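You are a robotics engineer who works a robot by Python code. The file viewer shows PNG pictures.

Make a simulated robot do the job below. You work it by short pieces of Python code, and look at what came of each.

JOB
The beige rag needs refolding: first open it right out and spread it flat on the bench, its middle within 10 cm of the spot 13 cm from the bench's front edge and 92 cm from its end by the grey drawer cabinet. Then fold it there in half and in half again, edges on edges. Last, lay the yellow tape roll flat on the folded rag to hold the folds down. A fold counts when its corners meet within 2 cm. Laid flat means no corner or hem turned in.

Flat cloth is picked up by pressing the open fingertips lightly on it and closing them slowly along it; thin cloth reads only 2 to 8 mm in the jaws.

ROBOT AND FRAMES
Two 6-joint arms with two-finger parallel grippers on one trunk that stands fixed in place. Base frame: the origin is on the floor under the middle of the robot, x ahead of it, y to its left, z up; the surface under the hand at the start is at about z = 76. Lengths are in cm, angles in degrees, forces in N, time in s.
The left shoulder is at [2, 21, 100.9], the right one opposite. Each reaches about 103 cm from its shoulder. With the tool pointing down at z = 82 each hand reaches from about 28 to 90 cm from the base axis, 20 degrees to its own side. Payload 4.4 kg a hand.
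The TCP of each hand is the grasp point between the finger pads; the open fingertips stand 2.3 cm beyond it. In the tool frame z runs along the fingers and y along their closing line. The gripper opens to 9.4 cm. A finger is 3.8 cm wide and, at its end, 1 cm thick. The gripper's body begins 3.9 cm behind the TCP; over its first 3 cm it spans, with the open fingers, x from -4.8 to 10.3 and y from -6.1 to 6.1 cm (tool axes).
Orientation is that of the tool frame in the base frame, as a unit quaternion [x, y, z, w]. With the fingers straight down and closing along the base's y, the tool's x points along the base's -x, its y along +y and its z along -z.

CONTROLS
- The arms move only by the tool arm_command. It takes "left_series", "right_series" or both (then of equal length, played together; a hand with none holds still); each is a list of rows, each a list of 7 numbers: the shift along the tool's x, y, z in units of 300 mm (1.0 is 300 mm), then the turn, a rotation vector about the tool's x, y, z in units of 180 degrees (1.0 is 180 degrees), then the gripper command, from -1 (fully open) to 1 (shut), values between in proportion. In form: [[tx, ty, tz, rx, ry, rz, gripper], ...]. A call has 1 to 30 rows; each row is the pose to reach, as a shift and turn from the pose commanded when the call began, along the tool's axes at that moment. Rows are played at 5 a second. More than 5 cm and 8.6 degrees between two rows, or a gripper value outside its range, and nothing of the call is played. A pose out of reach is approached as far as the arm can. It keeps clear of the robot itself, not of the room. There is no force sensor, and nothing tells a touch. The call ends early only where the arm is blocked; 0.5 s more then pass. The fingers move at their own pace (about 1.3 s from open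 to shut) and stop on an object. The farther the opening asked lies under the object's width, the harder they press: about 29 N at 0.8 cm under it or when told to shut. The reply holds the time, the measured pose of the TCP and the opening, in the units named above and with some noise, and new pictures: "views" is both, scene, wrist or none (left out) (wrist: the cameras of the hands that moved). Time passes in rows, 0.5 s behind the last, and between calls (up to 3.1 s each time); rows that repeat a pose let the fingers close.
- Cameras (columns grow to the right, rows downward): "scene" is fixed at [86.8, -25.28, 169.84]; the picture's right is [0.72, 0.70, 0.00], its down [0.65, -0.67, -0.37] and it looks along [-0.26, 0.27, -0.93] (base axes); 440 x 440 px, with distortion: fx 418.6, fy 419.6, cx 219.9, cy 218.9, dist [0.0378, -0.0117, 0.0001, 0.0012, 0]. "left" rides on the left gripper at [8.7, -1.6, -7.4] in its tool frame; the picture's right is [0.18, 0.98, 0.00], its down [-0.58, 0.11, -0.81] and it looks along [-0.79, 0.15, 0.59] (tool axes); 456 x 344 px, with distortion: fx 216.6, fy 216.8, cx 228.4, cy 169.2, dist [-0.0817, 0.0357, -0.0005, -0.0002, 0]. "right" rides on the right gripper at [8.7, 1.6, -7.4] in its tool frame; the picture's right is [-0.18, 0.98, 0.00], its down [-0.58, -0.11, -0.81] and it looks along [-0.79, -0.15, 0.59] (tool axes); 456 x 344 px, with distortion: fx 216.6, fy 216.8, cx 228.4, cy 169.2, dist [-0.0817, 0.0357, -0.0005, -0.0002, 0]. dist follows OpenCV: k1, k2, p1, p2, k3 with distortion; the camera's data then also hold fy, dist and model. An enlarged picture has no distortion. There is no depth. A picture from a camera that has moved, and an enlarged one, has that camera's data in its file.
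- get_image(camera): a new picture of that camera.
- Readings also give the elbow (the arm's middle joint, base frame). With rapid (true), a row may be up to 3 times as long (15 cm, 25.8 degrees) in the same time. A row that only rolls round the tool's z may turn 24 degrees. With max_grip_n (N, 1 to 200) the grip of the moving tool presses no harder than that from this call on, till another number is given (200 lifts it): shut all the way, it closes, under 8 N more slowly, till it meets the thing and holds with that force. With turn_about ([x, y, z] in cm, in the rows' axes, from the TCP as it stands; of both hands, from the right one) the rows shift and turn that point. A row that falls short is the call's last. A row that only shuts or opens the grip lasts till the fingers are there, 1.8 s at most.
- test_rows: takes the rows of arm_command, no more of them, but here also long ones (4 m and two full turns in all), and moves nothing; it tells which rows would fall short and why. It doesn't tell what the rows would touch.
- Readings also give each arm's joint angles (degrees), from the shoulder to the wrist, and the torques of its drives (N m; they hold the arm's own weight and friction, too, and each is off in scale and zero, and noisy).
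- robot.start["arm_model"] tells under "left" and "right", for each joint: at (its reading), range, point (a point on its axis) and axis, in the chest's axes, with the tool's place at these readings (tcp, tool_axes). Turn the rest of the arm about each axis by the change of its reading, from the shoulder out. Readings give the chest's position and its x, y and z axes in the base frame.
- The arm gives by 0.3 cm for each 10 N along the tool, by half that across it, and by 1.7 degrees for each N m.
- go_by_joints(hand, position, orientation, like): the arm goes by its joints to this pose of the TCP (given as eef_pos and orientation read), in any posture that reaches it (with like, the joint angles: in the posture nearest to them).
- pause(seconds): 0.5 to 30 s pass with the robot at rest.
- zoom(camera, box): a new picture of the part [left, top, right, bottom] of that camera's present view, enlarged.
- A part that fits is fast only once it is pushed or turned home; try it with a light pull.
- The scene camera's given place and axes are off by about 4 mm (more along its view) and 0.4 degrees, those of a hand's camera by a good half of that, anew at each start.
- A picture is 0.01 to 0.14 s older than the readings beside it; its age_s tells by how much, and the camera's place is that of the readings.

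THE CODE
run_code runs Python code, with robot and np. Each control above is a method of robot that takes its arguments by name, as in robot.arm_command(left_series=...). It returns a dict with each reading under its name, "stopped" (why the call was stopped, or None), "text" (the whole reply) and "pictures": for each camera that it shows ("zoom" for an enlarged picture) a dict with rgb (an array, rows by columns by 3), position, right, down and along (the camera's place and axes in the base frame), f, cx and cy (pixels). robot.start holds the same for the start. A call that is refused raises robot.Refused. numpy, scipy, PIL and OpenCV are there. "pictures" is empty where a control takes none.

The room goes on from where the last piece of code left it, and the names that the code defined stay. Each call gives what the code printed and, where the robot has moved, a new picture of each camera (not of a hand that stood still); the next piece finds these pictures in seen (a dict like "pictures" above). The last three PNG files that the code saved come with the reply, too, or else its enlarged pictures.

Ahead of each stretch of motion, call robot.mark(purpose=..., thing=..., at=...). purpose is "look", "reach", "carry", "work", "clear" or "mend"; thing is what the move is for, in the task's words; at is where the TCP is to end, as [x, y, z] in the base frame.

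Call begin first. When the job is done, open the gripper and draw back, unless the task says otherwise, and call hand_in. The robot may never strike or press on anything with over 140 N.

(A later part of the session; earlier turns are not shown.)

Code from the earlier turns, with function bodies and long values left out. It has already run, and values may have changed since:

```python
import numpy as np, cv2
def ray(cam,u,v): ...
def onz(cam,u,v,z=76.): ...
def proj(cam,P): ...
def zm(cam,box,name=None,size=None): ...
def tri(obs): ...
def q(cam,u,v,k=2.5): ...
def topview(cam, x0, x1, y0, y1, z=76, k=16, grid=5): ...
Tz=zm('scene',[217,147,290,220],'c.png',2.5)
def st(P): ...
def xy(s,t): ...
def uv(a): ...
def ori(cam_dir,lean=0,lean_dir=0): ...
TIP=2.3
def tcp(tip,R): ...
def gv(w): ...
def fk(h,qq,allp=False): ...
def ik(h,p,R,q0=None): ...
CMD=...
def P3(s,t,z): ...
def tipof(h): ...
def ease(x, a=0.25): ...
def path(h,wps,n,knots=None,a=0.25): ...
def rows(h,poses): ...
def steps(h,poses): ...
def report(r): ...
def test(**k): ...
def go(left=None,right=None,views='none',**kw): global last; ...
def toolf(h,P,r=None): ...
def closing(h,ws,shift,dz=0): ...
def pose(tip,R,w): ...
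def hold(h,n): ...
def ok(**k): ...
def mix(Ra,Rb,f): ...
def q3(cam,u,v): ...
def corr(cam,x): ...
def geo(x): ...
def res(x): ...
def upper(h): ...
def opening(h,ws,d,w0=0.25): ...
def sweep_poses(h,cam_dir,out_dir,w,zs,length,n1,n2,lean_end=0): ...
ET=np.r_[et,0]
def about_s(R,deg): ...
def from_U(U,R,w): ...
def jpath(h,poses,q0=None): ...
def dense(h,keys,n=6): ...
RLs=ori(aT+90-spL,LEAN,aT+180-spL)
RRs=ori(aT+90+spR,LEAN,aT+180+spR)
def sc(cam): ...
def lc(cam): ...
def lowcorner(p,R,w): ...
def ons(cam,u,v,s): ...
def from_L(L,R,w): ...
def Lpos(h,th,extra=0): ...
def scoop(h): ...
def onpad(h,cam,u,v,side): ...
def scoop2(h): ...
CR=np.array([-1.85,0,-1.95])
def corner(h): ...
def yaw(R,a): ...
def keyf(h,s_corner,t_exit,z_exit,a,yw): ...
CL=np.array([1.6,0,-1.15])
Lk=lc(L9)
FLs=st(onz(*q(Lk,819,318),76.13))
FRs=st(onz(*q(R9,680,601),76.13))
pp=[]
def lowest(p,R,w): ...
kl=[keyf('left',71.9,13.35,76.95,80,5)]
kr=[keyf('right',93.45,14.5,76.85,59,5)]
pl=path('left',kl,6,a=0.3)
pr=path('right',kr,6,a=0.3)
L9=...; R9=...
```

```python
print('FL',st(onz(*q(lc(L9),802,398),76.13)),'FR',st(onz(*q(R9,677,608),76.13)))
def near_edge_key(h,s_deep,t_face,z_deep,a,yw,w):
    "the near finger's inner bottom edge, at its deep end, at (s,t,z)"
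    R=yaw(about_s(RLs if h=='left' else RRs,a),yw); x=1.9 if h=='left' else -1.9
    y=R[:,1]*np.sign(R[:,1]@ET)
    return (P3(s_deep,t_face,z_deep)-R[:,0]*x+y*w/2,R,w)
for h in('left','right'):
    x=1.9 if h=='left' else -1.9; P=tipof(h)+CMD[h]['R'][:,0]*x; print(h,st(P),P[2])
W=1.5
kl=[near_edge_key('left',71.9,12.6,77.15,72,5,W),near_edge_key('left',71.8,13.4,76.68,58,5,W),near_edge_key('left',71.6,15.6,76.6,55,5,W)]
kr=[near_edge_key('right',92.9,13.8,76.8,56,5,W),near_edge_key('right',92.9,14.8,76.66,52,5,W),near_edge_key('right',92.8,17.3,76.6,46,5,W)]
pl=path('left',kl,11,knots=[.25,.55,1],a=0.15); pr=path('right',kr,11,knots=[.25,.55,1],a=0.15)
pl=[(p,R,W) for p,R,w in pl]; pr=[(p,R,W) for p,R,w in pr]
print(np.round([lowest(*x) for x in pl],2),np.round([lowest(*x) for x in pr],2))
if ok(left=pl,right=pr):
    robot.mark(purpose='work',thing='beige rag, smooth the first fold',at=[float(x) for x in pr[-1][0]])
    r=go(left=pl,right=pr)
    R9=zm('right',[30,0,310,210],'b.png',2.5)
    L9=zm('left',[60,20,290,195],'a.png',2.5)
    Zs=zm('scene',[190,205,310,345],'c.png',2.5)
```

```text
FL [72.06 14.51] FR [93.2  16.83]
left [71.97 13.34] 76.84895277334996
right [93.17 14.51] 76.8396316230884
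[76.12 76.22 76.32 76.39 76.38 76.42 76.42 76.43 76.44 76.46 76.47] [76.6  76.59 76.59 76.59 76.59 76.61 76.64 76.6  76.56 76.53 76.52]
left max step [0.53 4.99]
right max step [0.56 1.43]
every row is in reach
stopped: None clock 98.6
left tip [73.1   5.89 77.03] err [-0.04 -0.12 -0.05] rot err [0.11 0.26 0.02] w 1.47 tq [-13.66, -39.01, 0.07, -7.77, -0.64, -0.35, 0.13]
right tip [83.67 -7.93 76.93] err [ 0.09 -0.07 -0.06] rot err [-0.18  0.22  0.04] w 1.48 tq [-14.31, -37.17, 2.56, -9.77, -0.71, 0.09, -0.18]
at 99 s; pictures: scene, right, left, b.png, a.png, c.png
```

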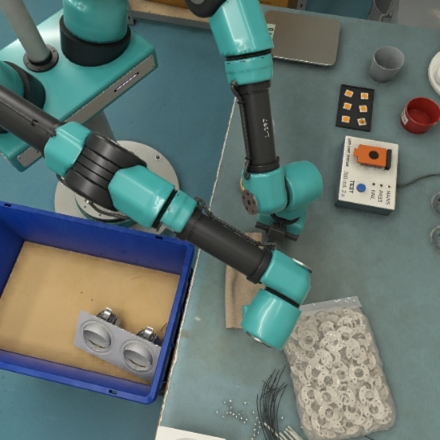

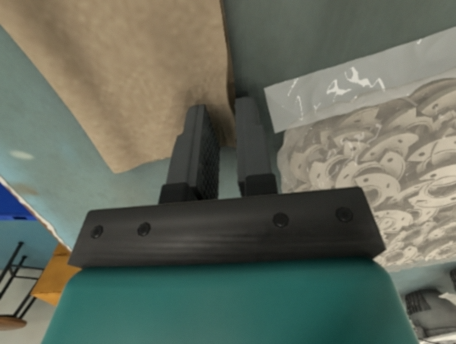

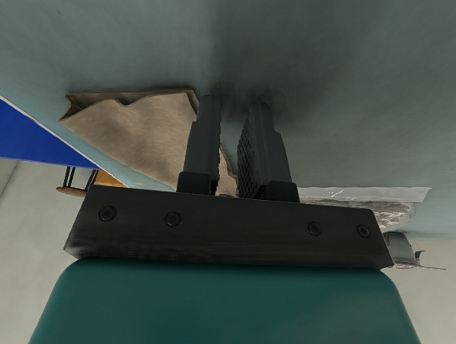

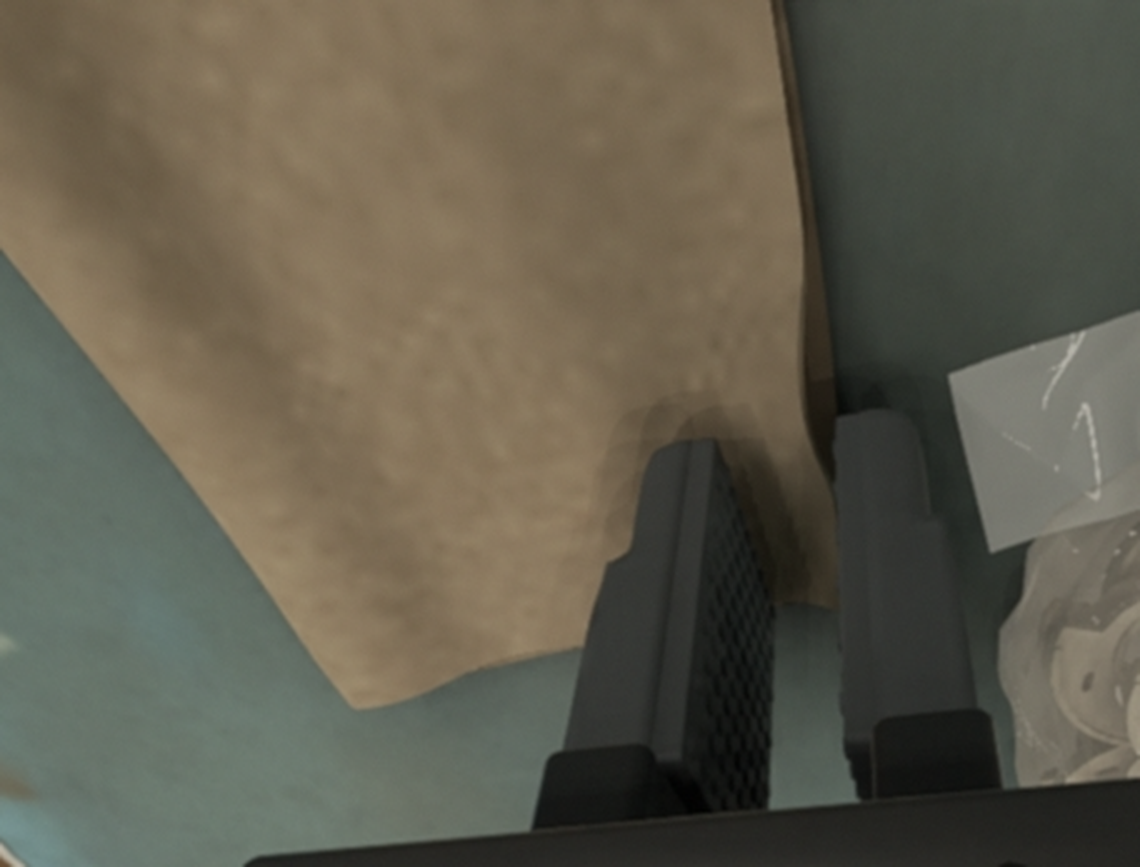

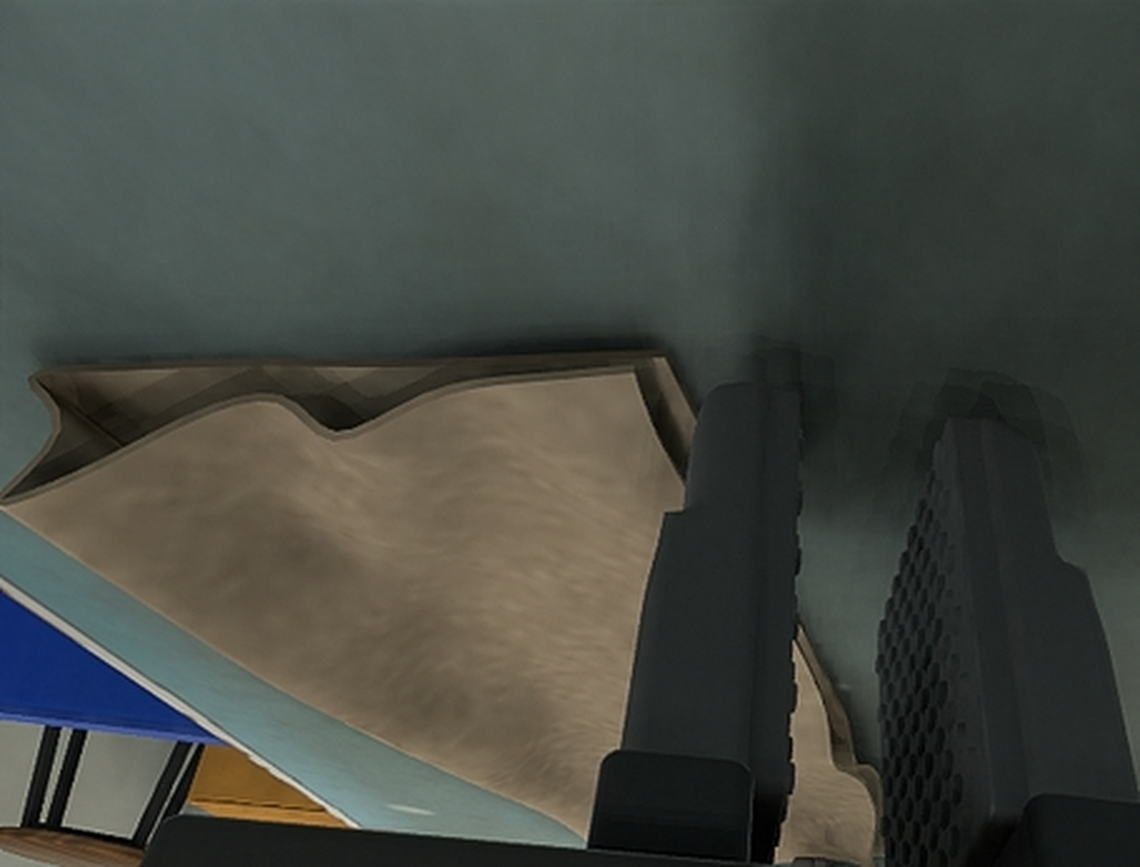

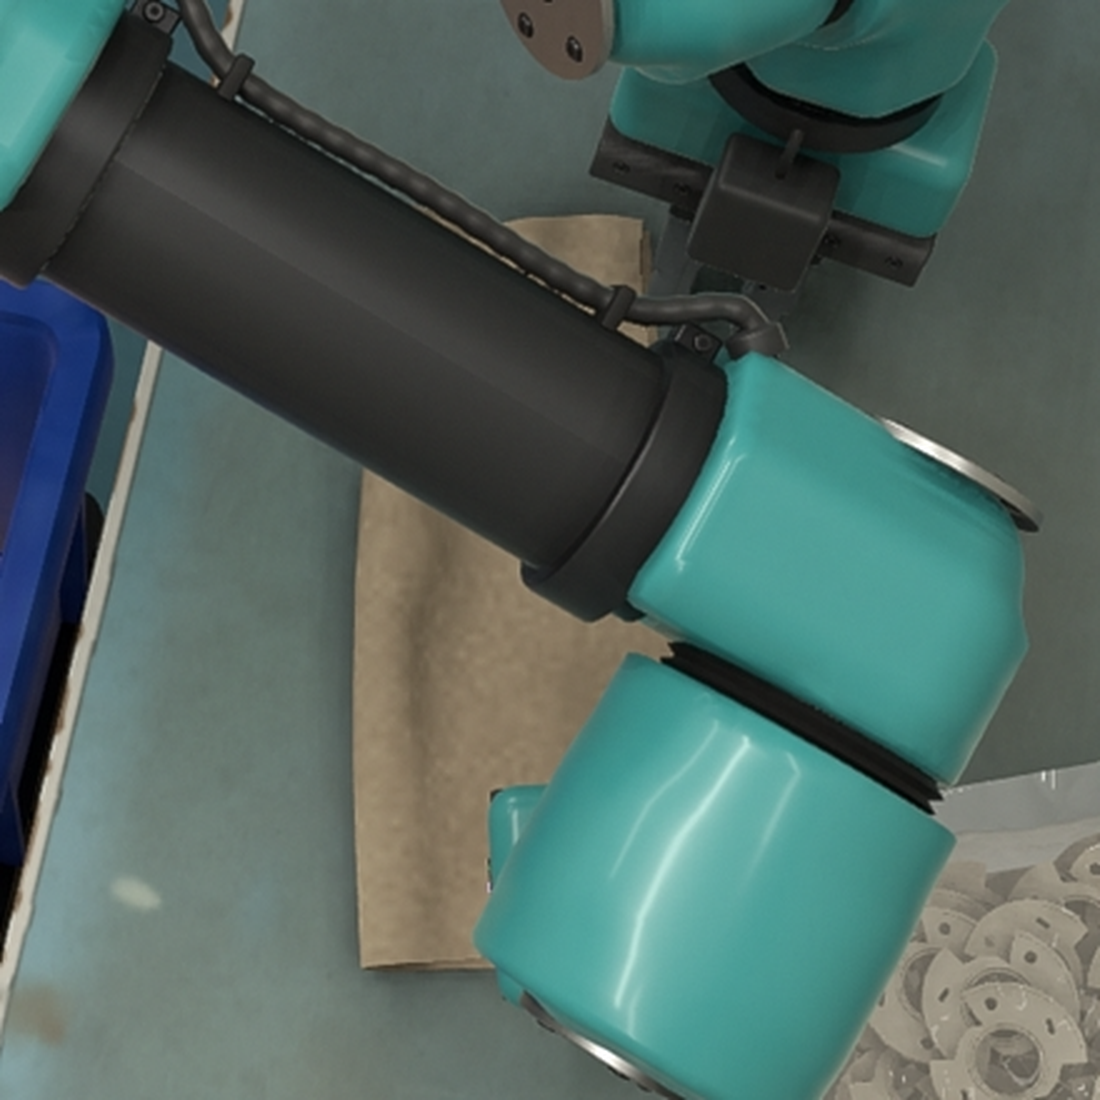

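```python
RLw=ori(125); RRp=ori(220)
pl=path('left',[(tipof('left')+[0,0,3.5]+ET*0.8,CMD['left']['R'],2.0),((66,14.5,86),mix(CMD['left']['R'],RLw,.6),6),((56,23,88),RLw,9.0)],16,knots=[.17,.58,1],a=0.2)
pr=path('right',[(tipof('right')+[0,0,3.0]+ET*0.3,CMD['right']['R'],1.5),(P3(91.5,9.5,83),RRp,3.0)],16,knots=[.15,1],a=0.15)
if ok(left=pl,right=pr):
    Rt=ori(222); print(robot.test_rows(left_series=rows('left',[pl[-1]]*2),right_series=rows('right',[pr[-1],pose(P3(73.5,10.5,76.3),Rt,3)]))['text'])
    robot.mark(purpose='clear',thing='beige rag',at=[float(x) for x in pr[-1][0]])
    r=go(left=pl,right=pr)
    r=robot.pause(seconds=1.0); last=r
    R9=zm('right',[100,0,456,270],'b.png',2.5)
    L9=zm('left',[150,70,330,200],'a.png',2.5)
    Zs=zm('scene',[190,205,320,335],'c.png',2.5)
```

```text
left max step [2.85 2.21]
right max step [1.36 7.26]
every row is in reach
every row is in reach
stopped: None clock 102.4
left tip [56.04 22.95 88.04] err [ 0.05 -0.05  0.04] rot err [ 0.11  0.2  -0.03] w 9.04 tq [-10.34, -26.92, 0.31, -6.71, -0.53, 0.04, 0.07]
right tip [ 77.05 -12.74  83.09] err [-0.11  0.    0.09] rot err [ 0.11  0.04 -0.12] w 3.0 tq [-13.26, -32.25, 1.93, -9.44, -0.78, 0.2, -0.16]
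at 103 s; pictures: scene, right, left, b.png, a.png, c.png
```

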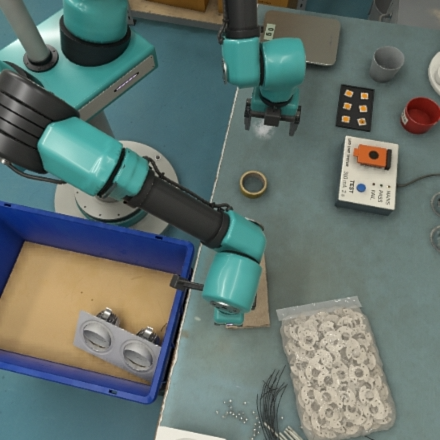

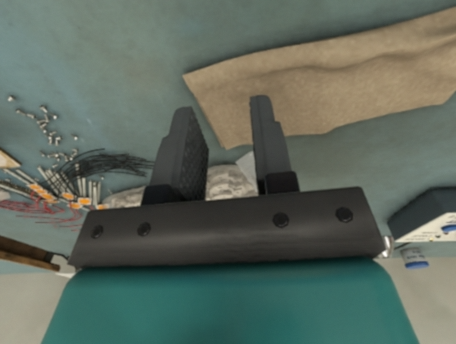

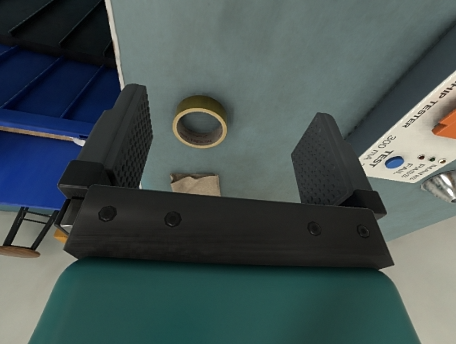

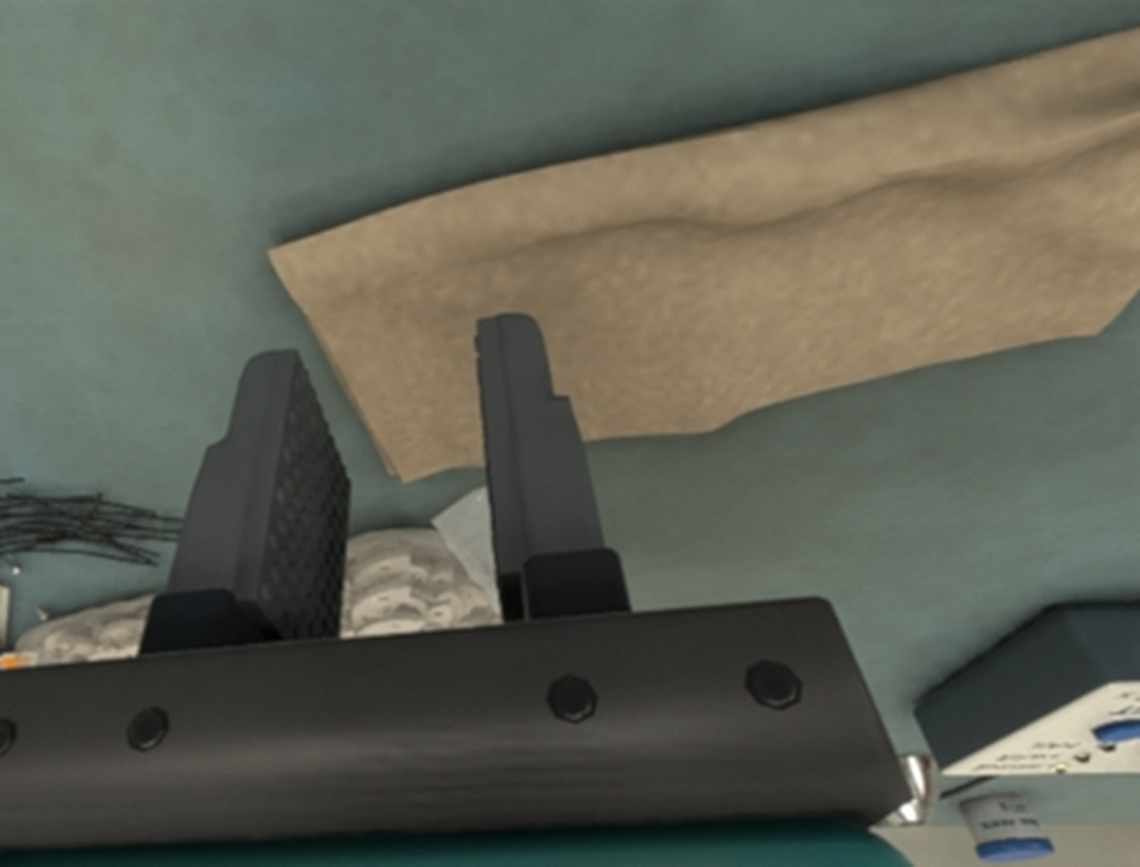

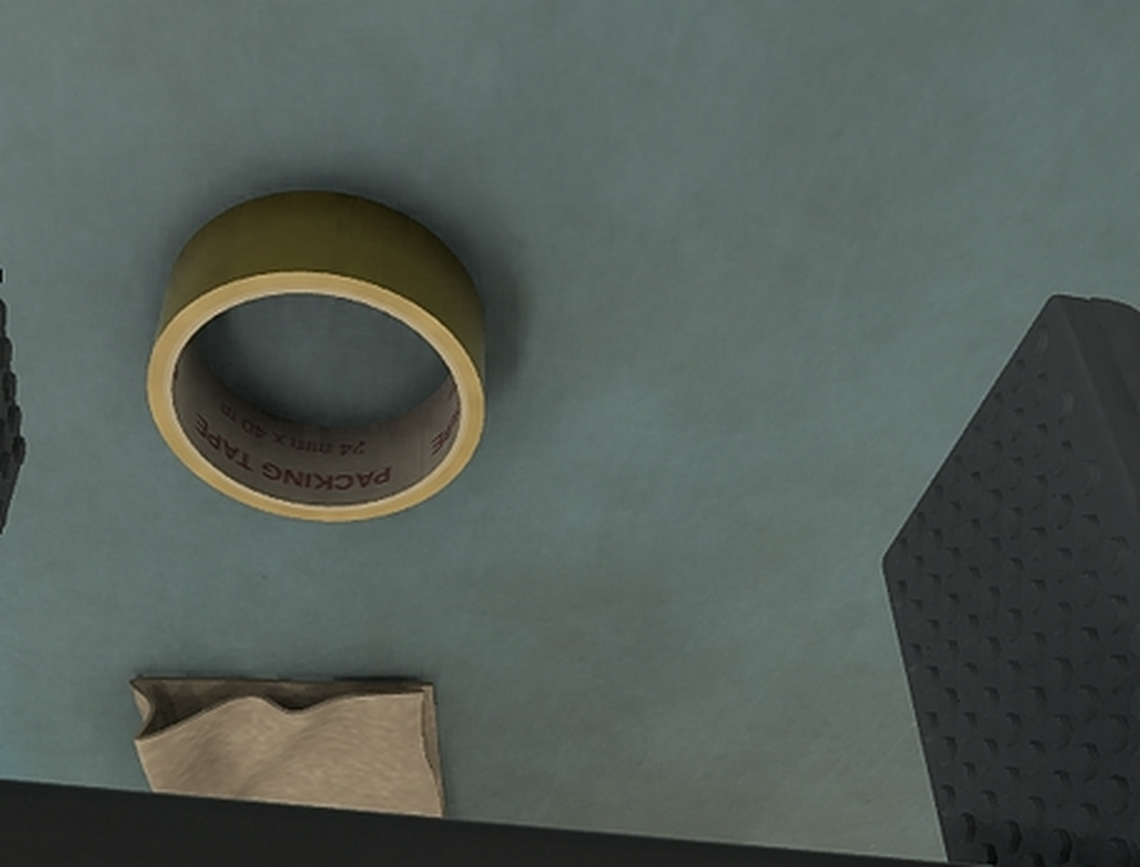

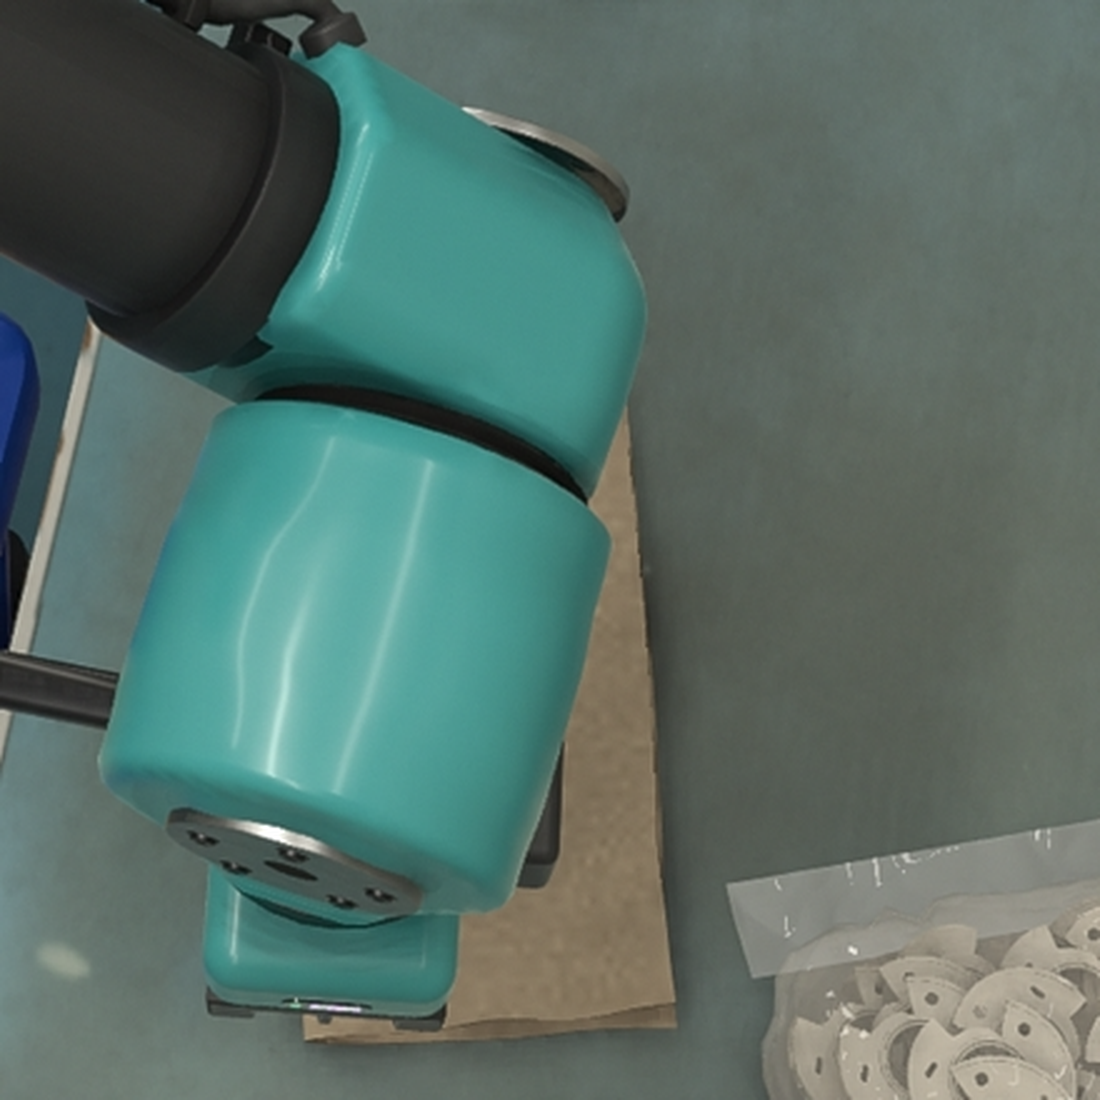

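```python
Zk=sc(Zs); Lk=lc(L9)
def show(n,X): X=np.array(X); print(n,st(X),round(float(X[2]),2))
X,e=tri([q(Zk,678,1027),q(R9,389,475)]); show('FR bottom %s'%e,X)
X,e=tri([q(Zk,676,1002),q(R9,404,482)]); show('FR top %s'%e,X)
X,e=tri([q(Zk,304,1041),q(R9,269,252)]); show('fold R %s'%e,X)
show('FL bottom',onz(*q(Lk,433,685),76.13)); show('FL top',onz(*q(Lk,421,696),76.4))
X,e=tri([q(Lk,421,696),q(R9,1097,334)]); show('FL top tri %s'%e,X)
show('gusset base',onz(*q(Lk,131,682),76.2)); show('gusset top',onz(*q(Lk,135,742),78.0))
print('fold line',[st(onz(*q(R9,u,v),76.6)) for u,v in [(269,252),(420,200),(600,155),(800,113),(1000,62),(1135,28)]])
print('far edge',[st(onz(*q(R9,u,v),76.4)) for u,v in [(600,440),(760,410),(900,373),(1050,340)]])
P=np.array([onz(*q(Lk,u,v),78.4) for u,v in [(147,385),(486,405),(305,271),(335,521)]]); print('tape',P,st(P))
def circ(P):
    A_=np.c_[2*P[:,:2],np.ones(len(P))]; s_=np.linalg.lstsq(A_,(P[:,:2]**2).sum(1),rcond=None)[0]; return s_[:2],np.sqrt(s_[2]+s_[:2]@s_[:2])
print(circ(P)); Tk=sc(Tz); print(circ(np.array([onz(*q(Tk,u,v),78.4) for u,v in [(346,530),(748,540),(546,356),(546,715)]])))
```

```text
FR bottom [0.06, 0.06] [92.71 19.12] 75.97
FR top [0.03, 0.03] [92.15 18.93] 76.51
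fold R [0.0, 0.0] [95.09  9.74] 76.58
FL bottom [72.11 14.23] 76.13
FL top [72.34 13.94] 76.4
FL top tri [0.18, 0.18] [71.8 13.7] 76.67
gusset base [73.8   5.95] 76.2
gusset top [74.01  6.34] 78.0
fold line [array([95.09,  9.73]), array([91.15,  8.62]), array([86.99,  7.83]), array([82.78,  7.2 ]), array([79.03,  6.45]), array([76.71,  6.  ])]
far edge [array([85.32, 17.25]), array([80.31, 16.16]), array([76.54, 14.85]), array([72.77, 13.84])]
tape [[57.85 11.99 78.4 ]
 [62.78 16.26 78.4 ]
 [58.29 16.23 78.4 ]
 [62.89 11.57 78.4 ]] [[60.28  6.4 ]
 [59.3  12.84]
 [56.93  9.04]
 [63.33 10.43]]
(array([60.55, 13.86]), np.float64(3.2752734444517033))
(array([60.18, 13.77]), np.float64(3.253142613416972))
at 103 s; pictures: none, as the robot has not moved
```

```python
aS=-57.7+12.8; EU=uv(aS); EV=uv(aS-90); O2=P3(72.11,14.23,0)
def Q3(u,v,z): return O2+u*EU+v*EV+[0,0,z]
def uvof(P): P=np.array(P)[...,:2]-O2[:2]; return np.stack([P@EU[:2],P@EV[:2]],-1)
print([uvof(xy(*p)) for p in [(92.71,19.12),(95.09,9.73),(91.15,8.62),(86.99,7.83),(82.78,7.2),(79.03,6.45),(73.8,5.95)]])
RP=ori(aS-90)
def seg(a,b,n,aa=0.35): return [a+(b-a)*f for f in ease(np.arange(1,n+1)/n,aa)]
pr=path('right',[(Q3(15.8,8.4,79.0),RP,3.0),(Q3(15.8,8.4,76.38),RP,3.0)],7,a=0.4)
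for u0,u1,v1,z1 in [(15.8,9.2,8.0,76.38),(9.2,2.7,7.4,76.55)]:
    a=pr[-1][0]+TIP*RP[:,2]; b=Q3(u1,v1,z1)
    for f,hz in [(0.03,1.1),(0.22,2.3),(0.5,2.8),(0.78,2.8),(0.97,1.9),(1,0.7),(1,0)]:
        pr.append(pose(a+(b-a)*f+[0,0,hz],RP,3.0))
if ok(right=pr):
    robot.mark(purpose='work',thing='beige rag, pat the first fold flat',at=[float(x) for x in pr[-1][0]])
    r=go(right=pr)
    R9=zm('right',[20,0,380,270],'b.png',2.5)
    L9=zm('left',[160,150,240,210],'a.png',2.5)
    Zs=zm('scene',[190,205,320,335],'c.png',2.5)
```

```text
[array([21.17, -0.21]), array([21.41,  9.48]), array([17.32,  9.69]), array([13.09,  9.54]), array([8.85, 9.22]), array([5.02, 9.12]), array([-0.19,  8.45])]
right max step [1.92 1.92]
every row is in reach
stopped: None clock 108.1
left tip [56.05 22.94 88.03] err [ 0.06 -0.06  0.03] rot err [ 0.11  0.2  -0.03] w 9.04 tq [-9.92, -27.67, 0.31, -6.91, -0.54, -0.02, 0.06]
right tip [67.6  -1.   76.59] err [ 0.12 -0.03  0.04] rot err [ 0.11  0.04 -0.07] w 3.0 tq [-11.88, -30.43, 2.49, -7.49, -0.65, -0.02, -0.18]
at 108 s; pictures: scene, right, b.png, a.png, c.png
```

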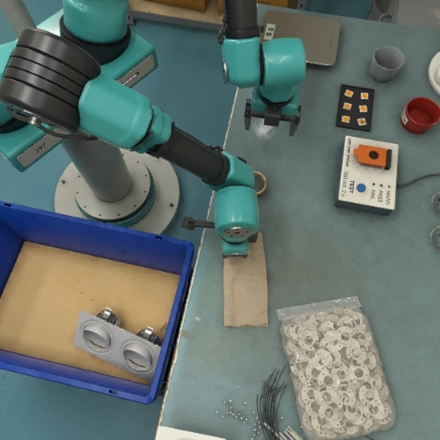

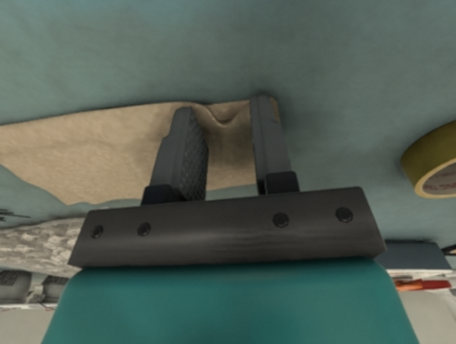

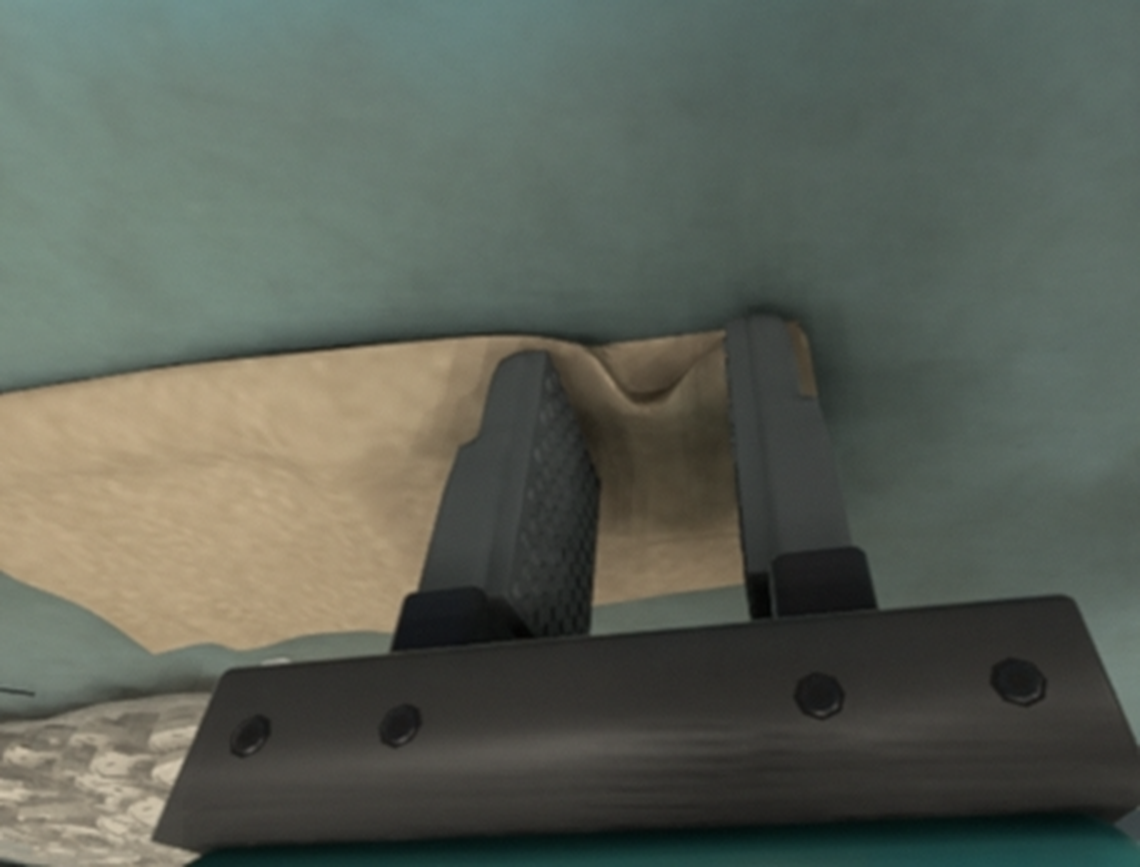

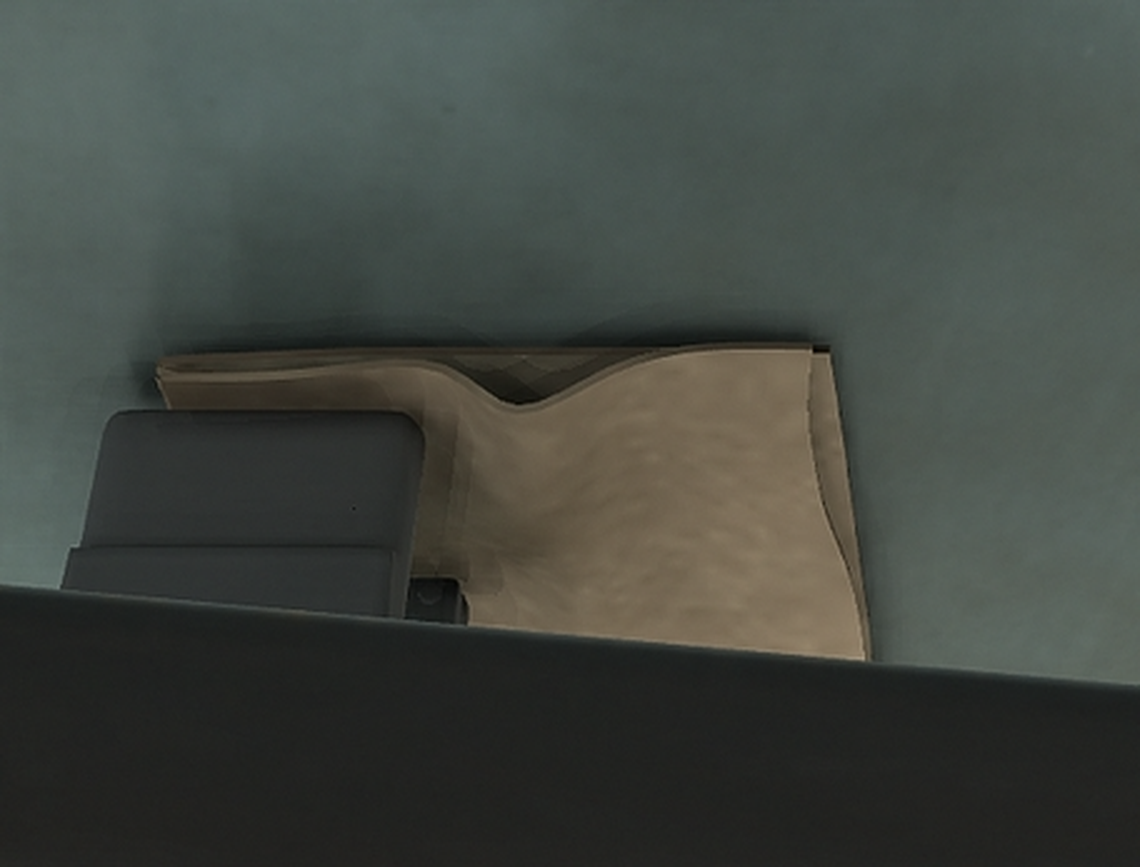

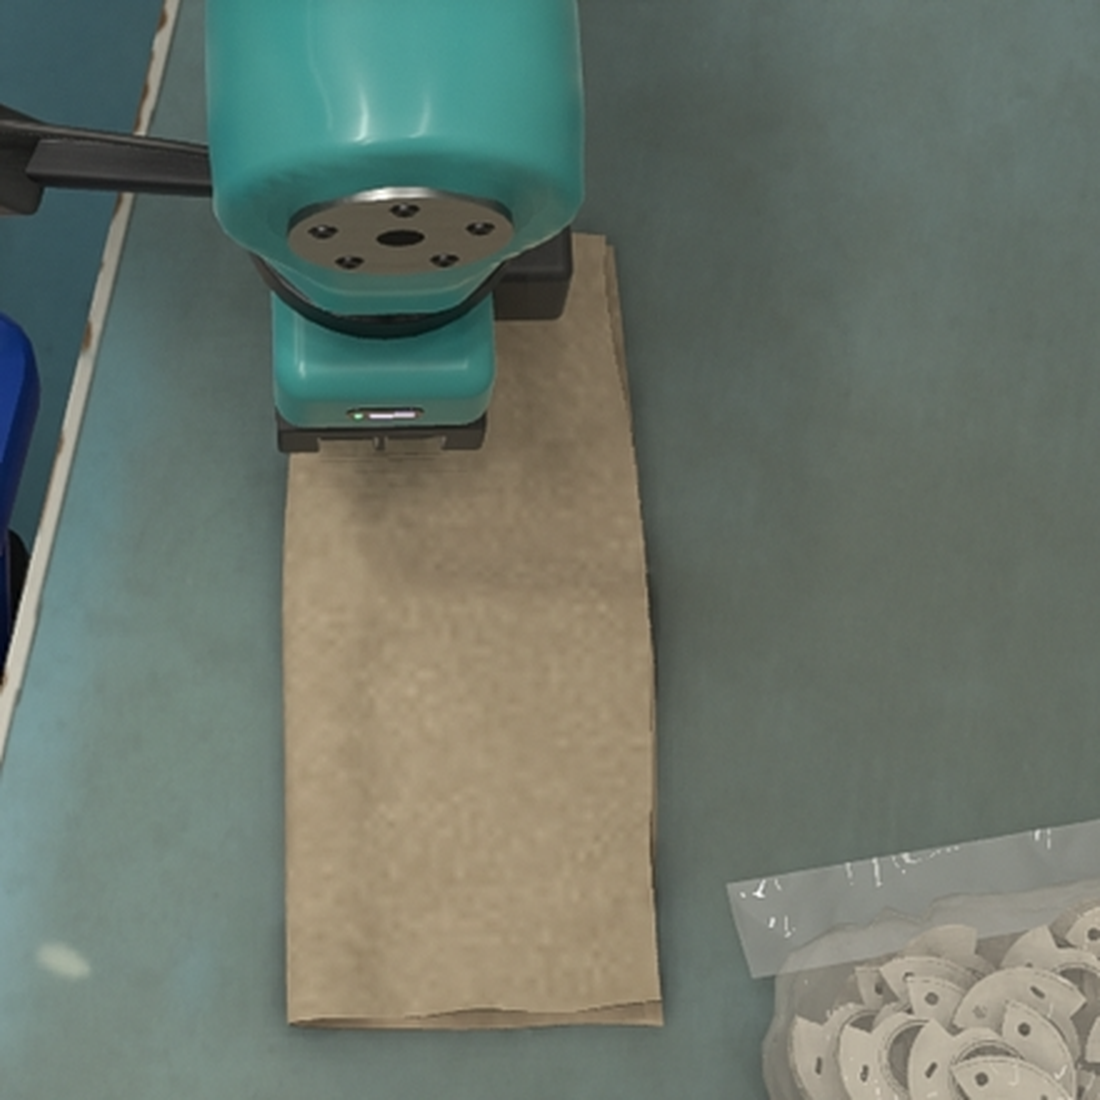

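```python
Zk=sc(Zs); Lk=lc(L9)
print('FLb',uvof(onz(*q(Lk,829,351),76.13)),'FLt',uvof(onz(*q(Lk,811,351),76.3)),uvof(onz(*q(Zk,606,236),76.3)),'near',uvof(onz(*q(Lk,160,365),76.3)),uvof(onz(*q(R9,803,322),76.3)))
print('FRb',uvof(onz(*q(Zk,663,1025),76.13)),'FRt',uvof(onz(*q(Zk,661,1000),76.5)),'foldR',uvof(onz(*q(Zk,288,1023),76.5)))
print('edge mid',uvof(onz(*q(Lk,520,351),76.13)),uvof(onz(*q(Lk,660,357),76.3)),uvof(onz(*q(Lk,400,364),76.3)))
u0=np.mean([uvof(onz(*q(Lk,520,351),76.13))[0],uvof(onz(*q(Lk,660,357),76.3))[0]]); print(u0)
```

```text
FLb [-0.1   0.05] FLt [-0.34  0.26] [-0.58  0.55] near [0.01 8.25] [-0.08  8.86]
FRb [21.08  0.17] FRt [20.5   0.23] foldR [20.94  9.87]
edge mid [-0.08  3.85] [-0.2   2.11] [-0.03  5.31]
-0.14061135819380288
at 108 s; pictures: none, as the robot has not moved
```

```python
a=tipof('right'); b=Q3(1.52,4.35,76.15)
pr=[]
for f,hz,w in [(0.0,1.0,3.0),(0.2,1.9,3.0),(0.6,2.1,2.35),(0.93,1.7,2.35),(1,0.9,2.35),(1,0.3,2.35),(1,0,2.35),(1,0,2.35)]:
    pr.append(pose(a+(b-a)*f+[0,0,hz],RP,w))
pr=pr[:-1]
for w in (1.95,1.55,1.15): pr.append(pose(b+EU*(2.35-w)/2,RP,w))
pr.insert(7,pose(b+[0,0,-0.02],RP,2.35))
if ok(right=pr):
    robot.mark(purpose='reach',thing='beige rag, pinch both layers of the left edge',at=[float(x) for x in pr[-1][0]])
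    r=go(right=pr)
    R9=zm('right',[160,50,300,155],'b.png',2.5)
    L9=zm('left',[160,150,240,210],'a.png',2.5)
```

```text
right max step [1.31 0.  ]
every row is in reach
stopped: None clock 110.6
left tip [56.05 22.93 88.03] err [ 0.06 -0.07  0.03] rot err [ 0.11  0.2  -0.03] w 9.04 tq [-10.0, -27.4, 0.25, -6.68, -0.58, -0.01, 0.06]
right tip [69.3   1.52 76.25] err [ 0.08 -0.09  0.1 ] rot err [ 0.26 -0.02 -0.07] w 1.09 tq [-10.97, -30.19, 2.18, -7.5, -0.57, 0.13, -0.2]
at 111 s; pictures: scene, right, b.png, a.png
```

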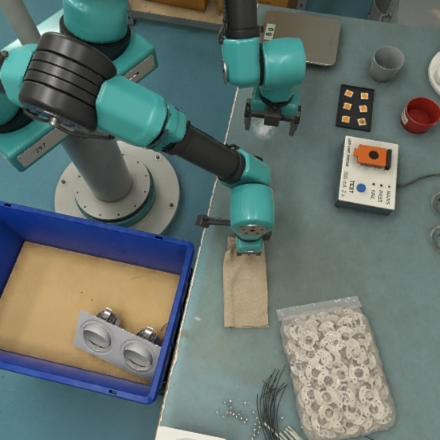

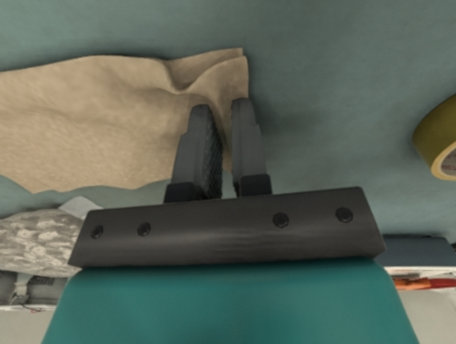

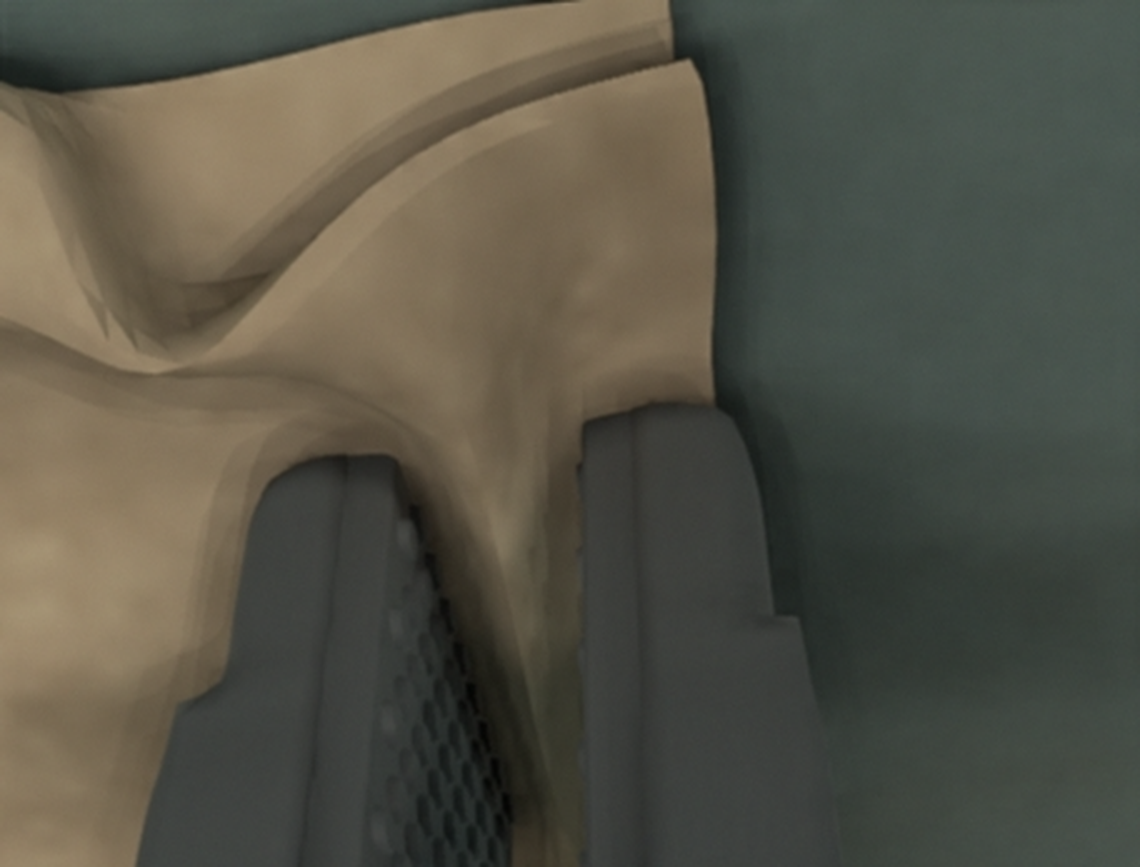

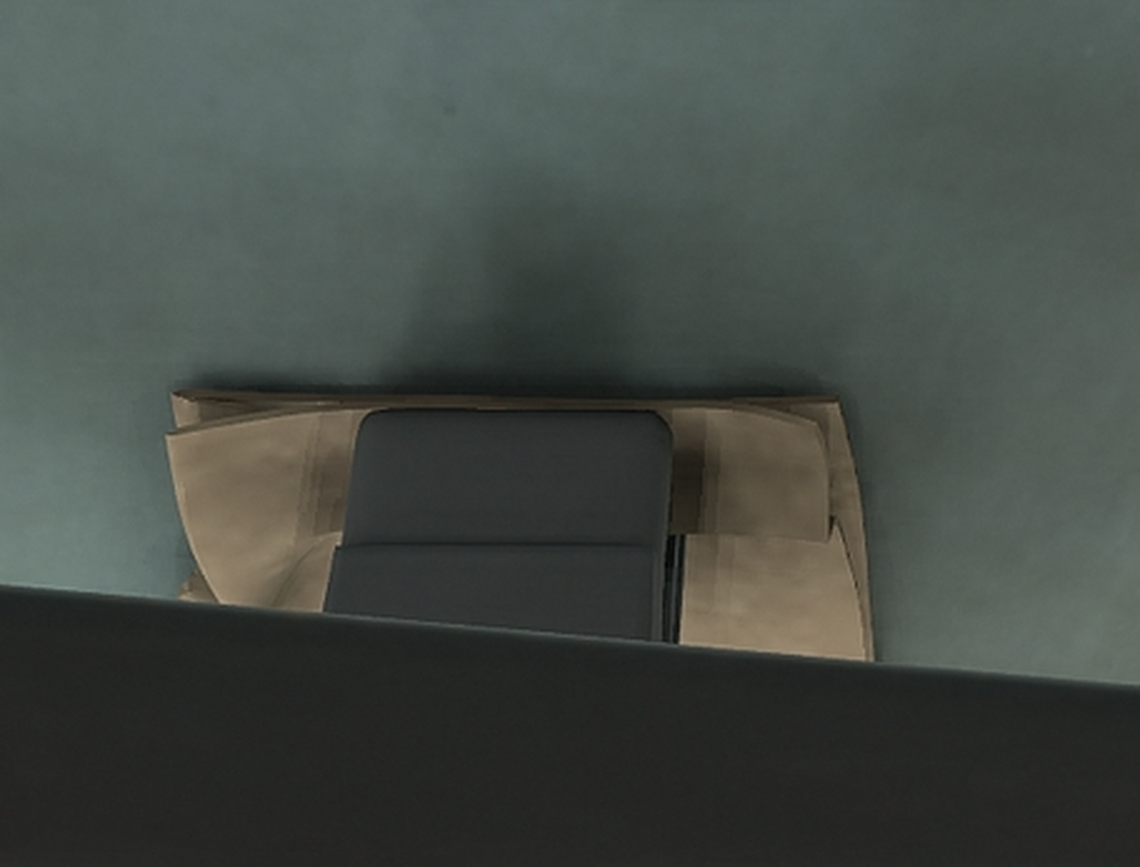

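```python
pr=[pose(b+EU*(2.35-max(w,0.5))/2+[0,0,-0.03],RP,w) for w in (0.75,0,0)]
r=go(right=pr)
L9=zm('left',[160,150,240,210],'c.png',2.5)
t0=tipof('right')
pr=path('right',[(t0+EU*0.5+[0,0,2.2],RP,0)],4,a=0.4)
robot.mark(purpose='work',thing='beige rag, second fold',at=[float(x) for x in pr[-1][0]])
r=go(right=pr)
R9=zm('right',[130,0,330,150],'b.png',2.5)
L9=zm('left',[160,150,240,210],'a.png',2.5)
```

```text
stopped: None clock 111.3
left tip [56.05 22.93 88.04] err [ 0.06 -0.07  0.04] rot err [ 0.11  0.2  -0.03] w 9.04 tq [-10.16, -27.63, -0.09, -6.59, -0.6, -0.02, 0.07]
right tip [69.56  1.41 76.39] err [0.11 0.03 0.27] rot err [ 0.15 -0.06 -0.07] w 0.25 tq [-10.21, -28.93, 2.5, -6.96, -0.58, 0.12, -0.21]
stopped: None clock 112.4
left tip [56.05 22.93 88.04] err [ 0.06 -0.07  0.04] rot err [ 0.11  0.2  -0.03] w 9.04 tq [-10.3, -27.41, 0.09, -6.58, -0.58, -0.02, 0.08]
right tip [69.87  1.01 78.31] err [ 0.06 -0.01 -0.01] rot err [ 0.04 -0.11 -0.07] w 0.25 tq [-11.75, -31.32, 2.26, -8.62, -0.59, 0.1, -0.18]
at 112 s; pictures: scene, right, c.png, b.png, a.png
```

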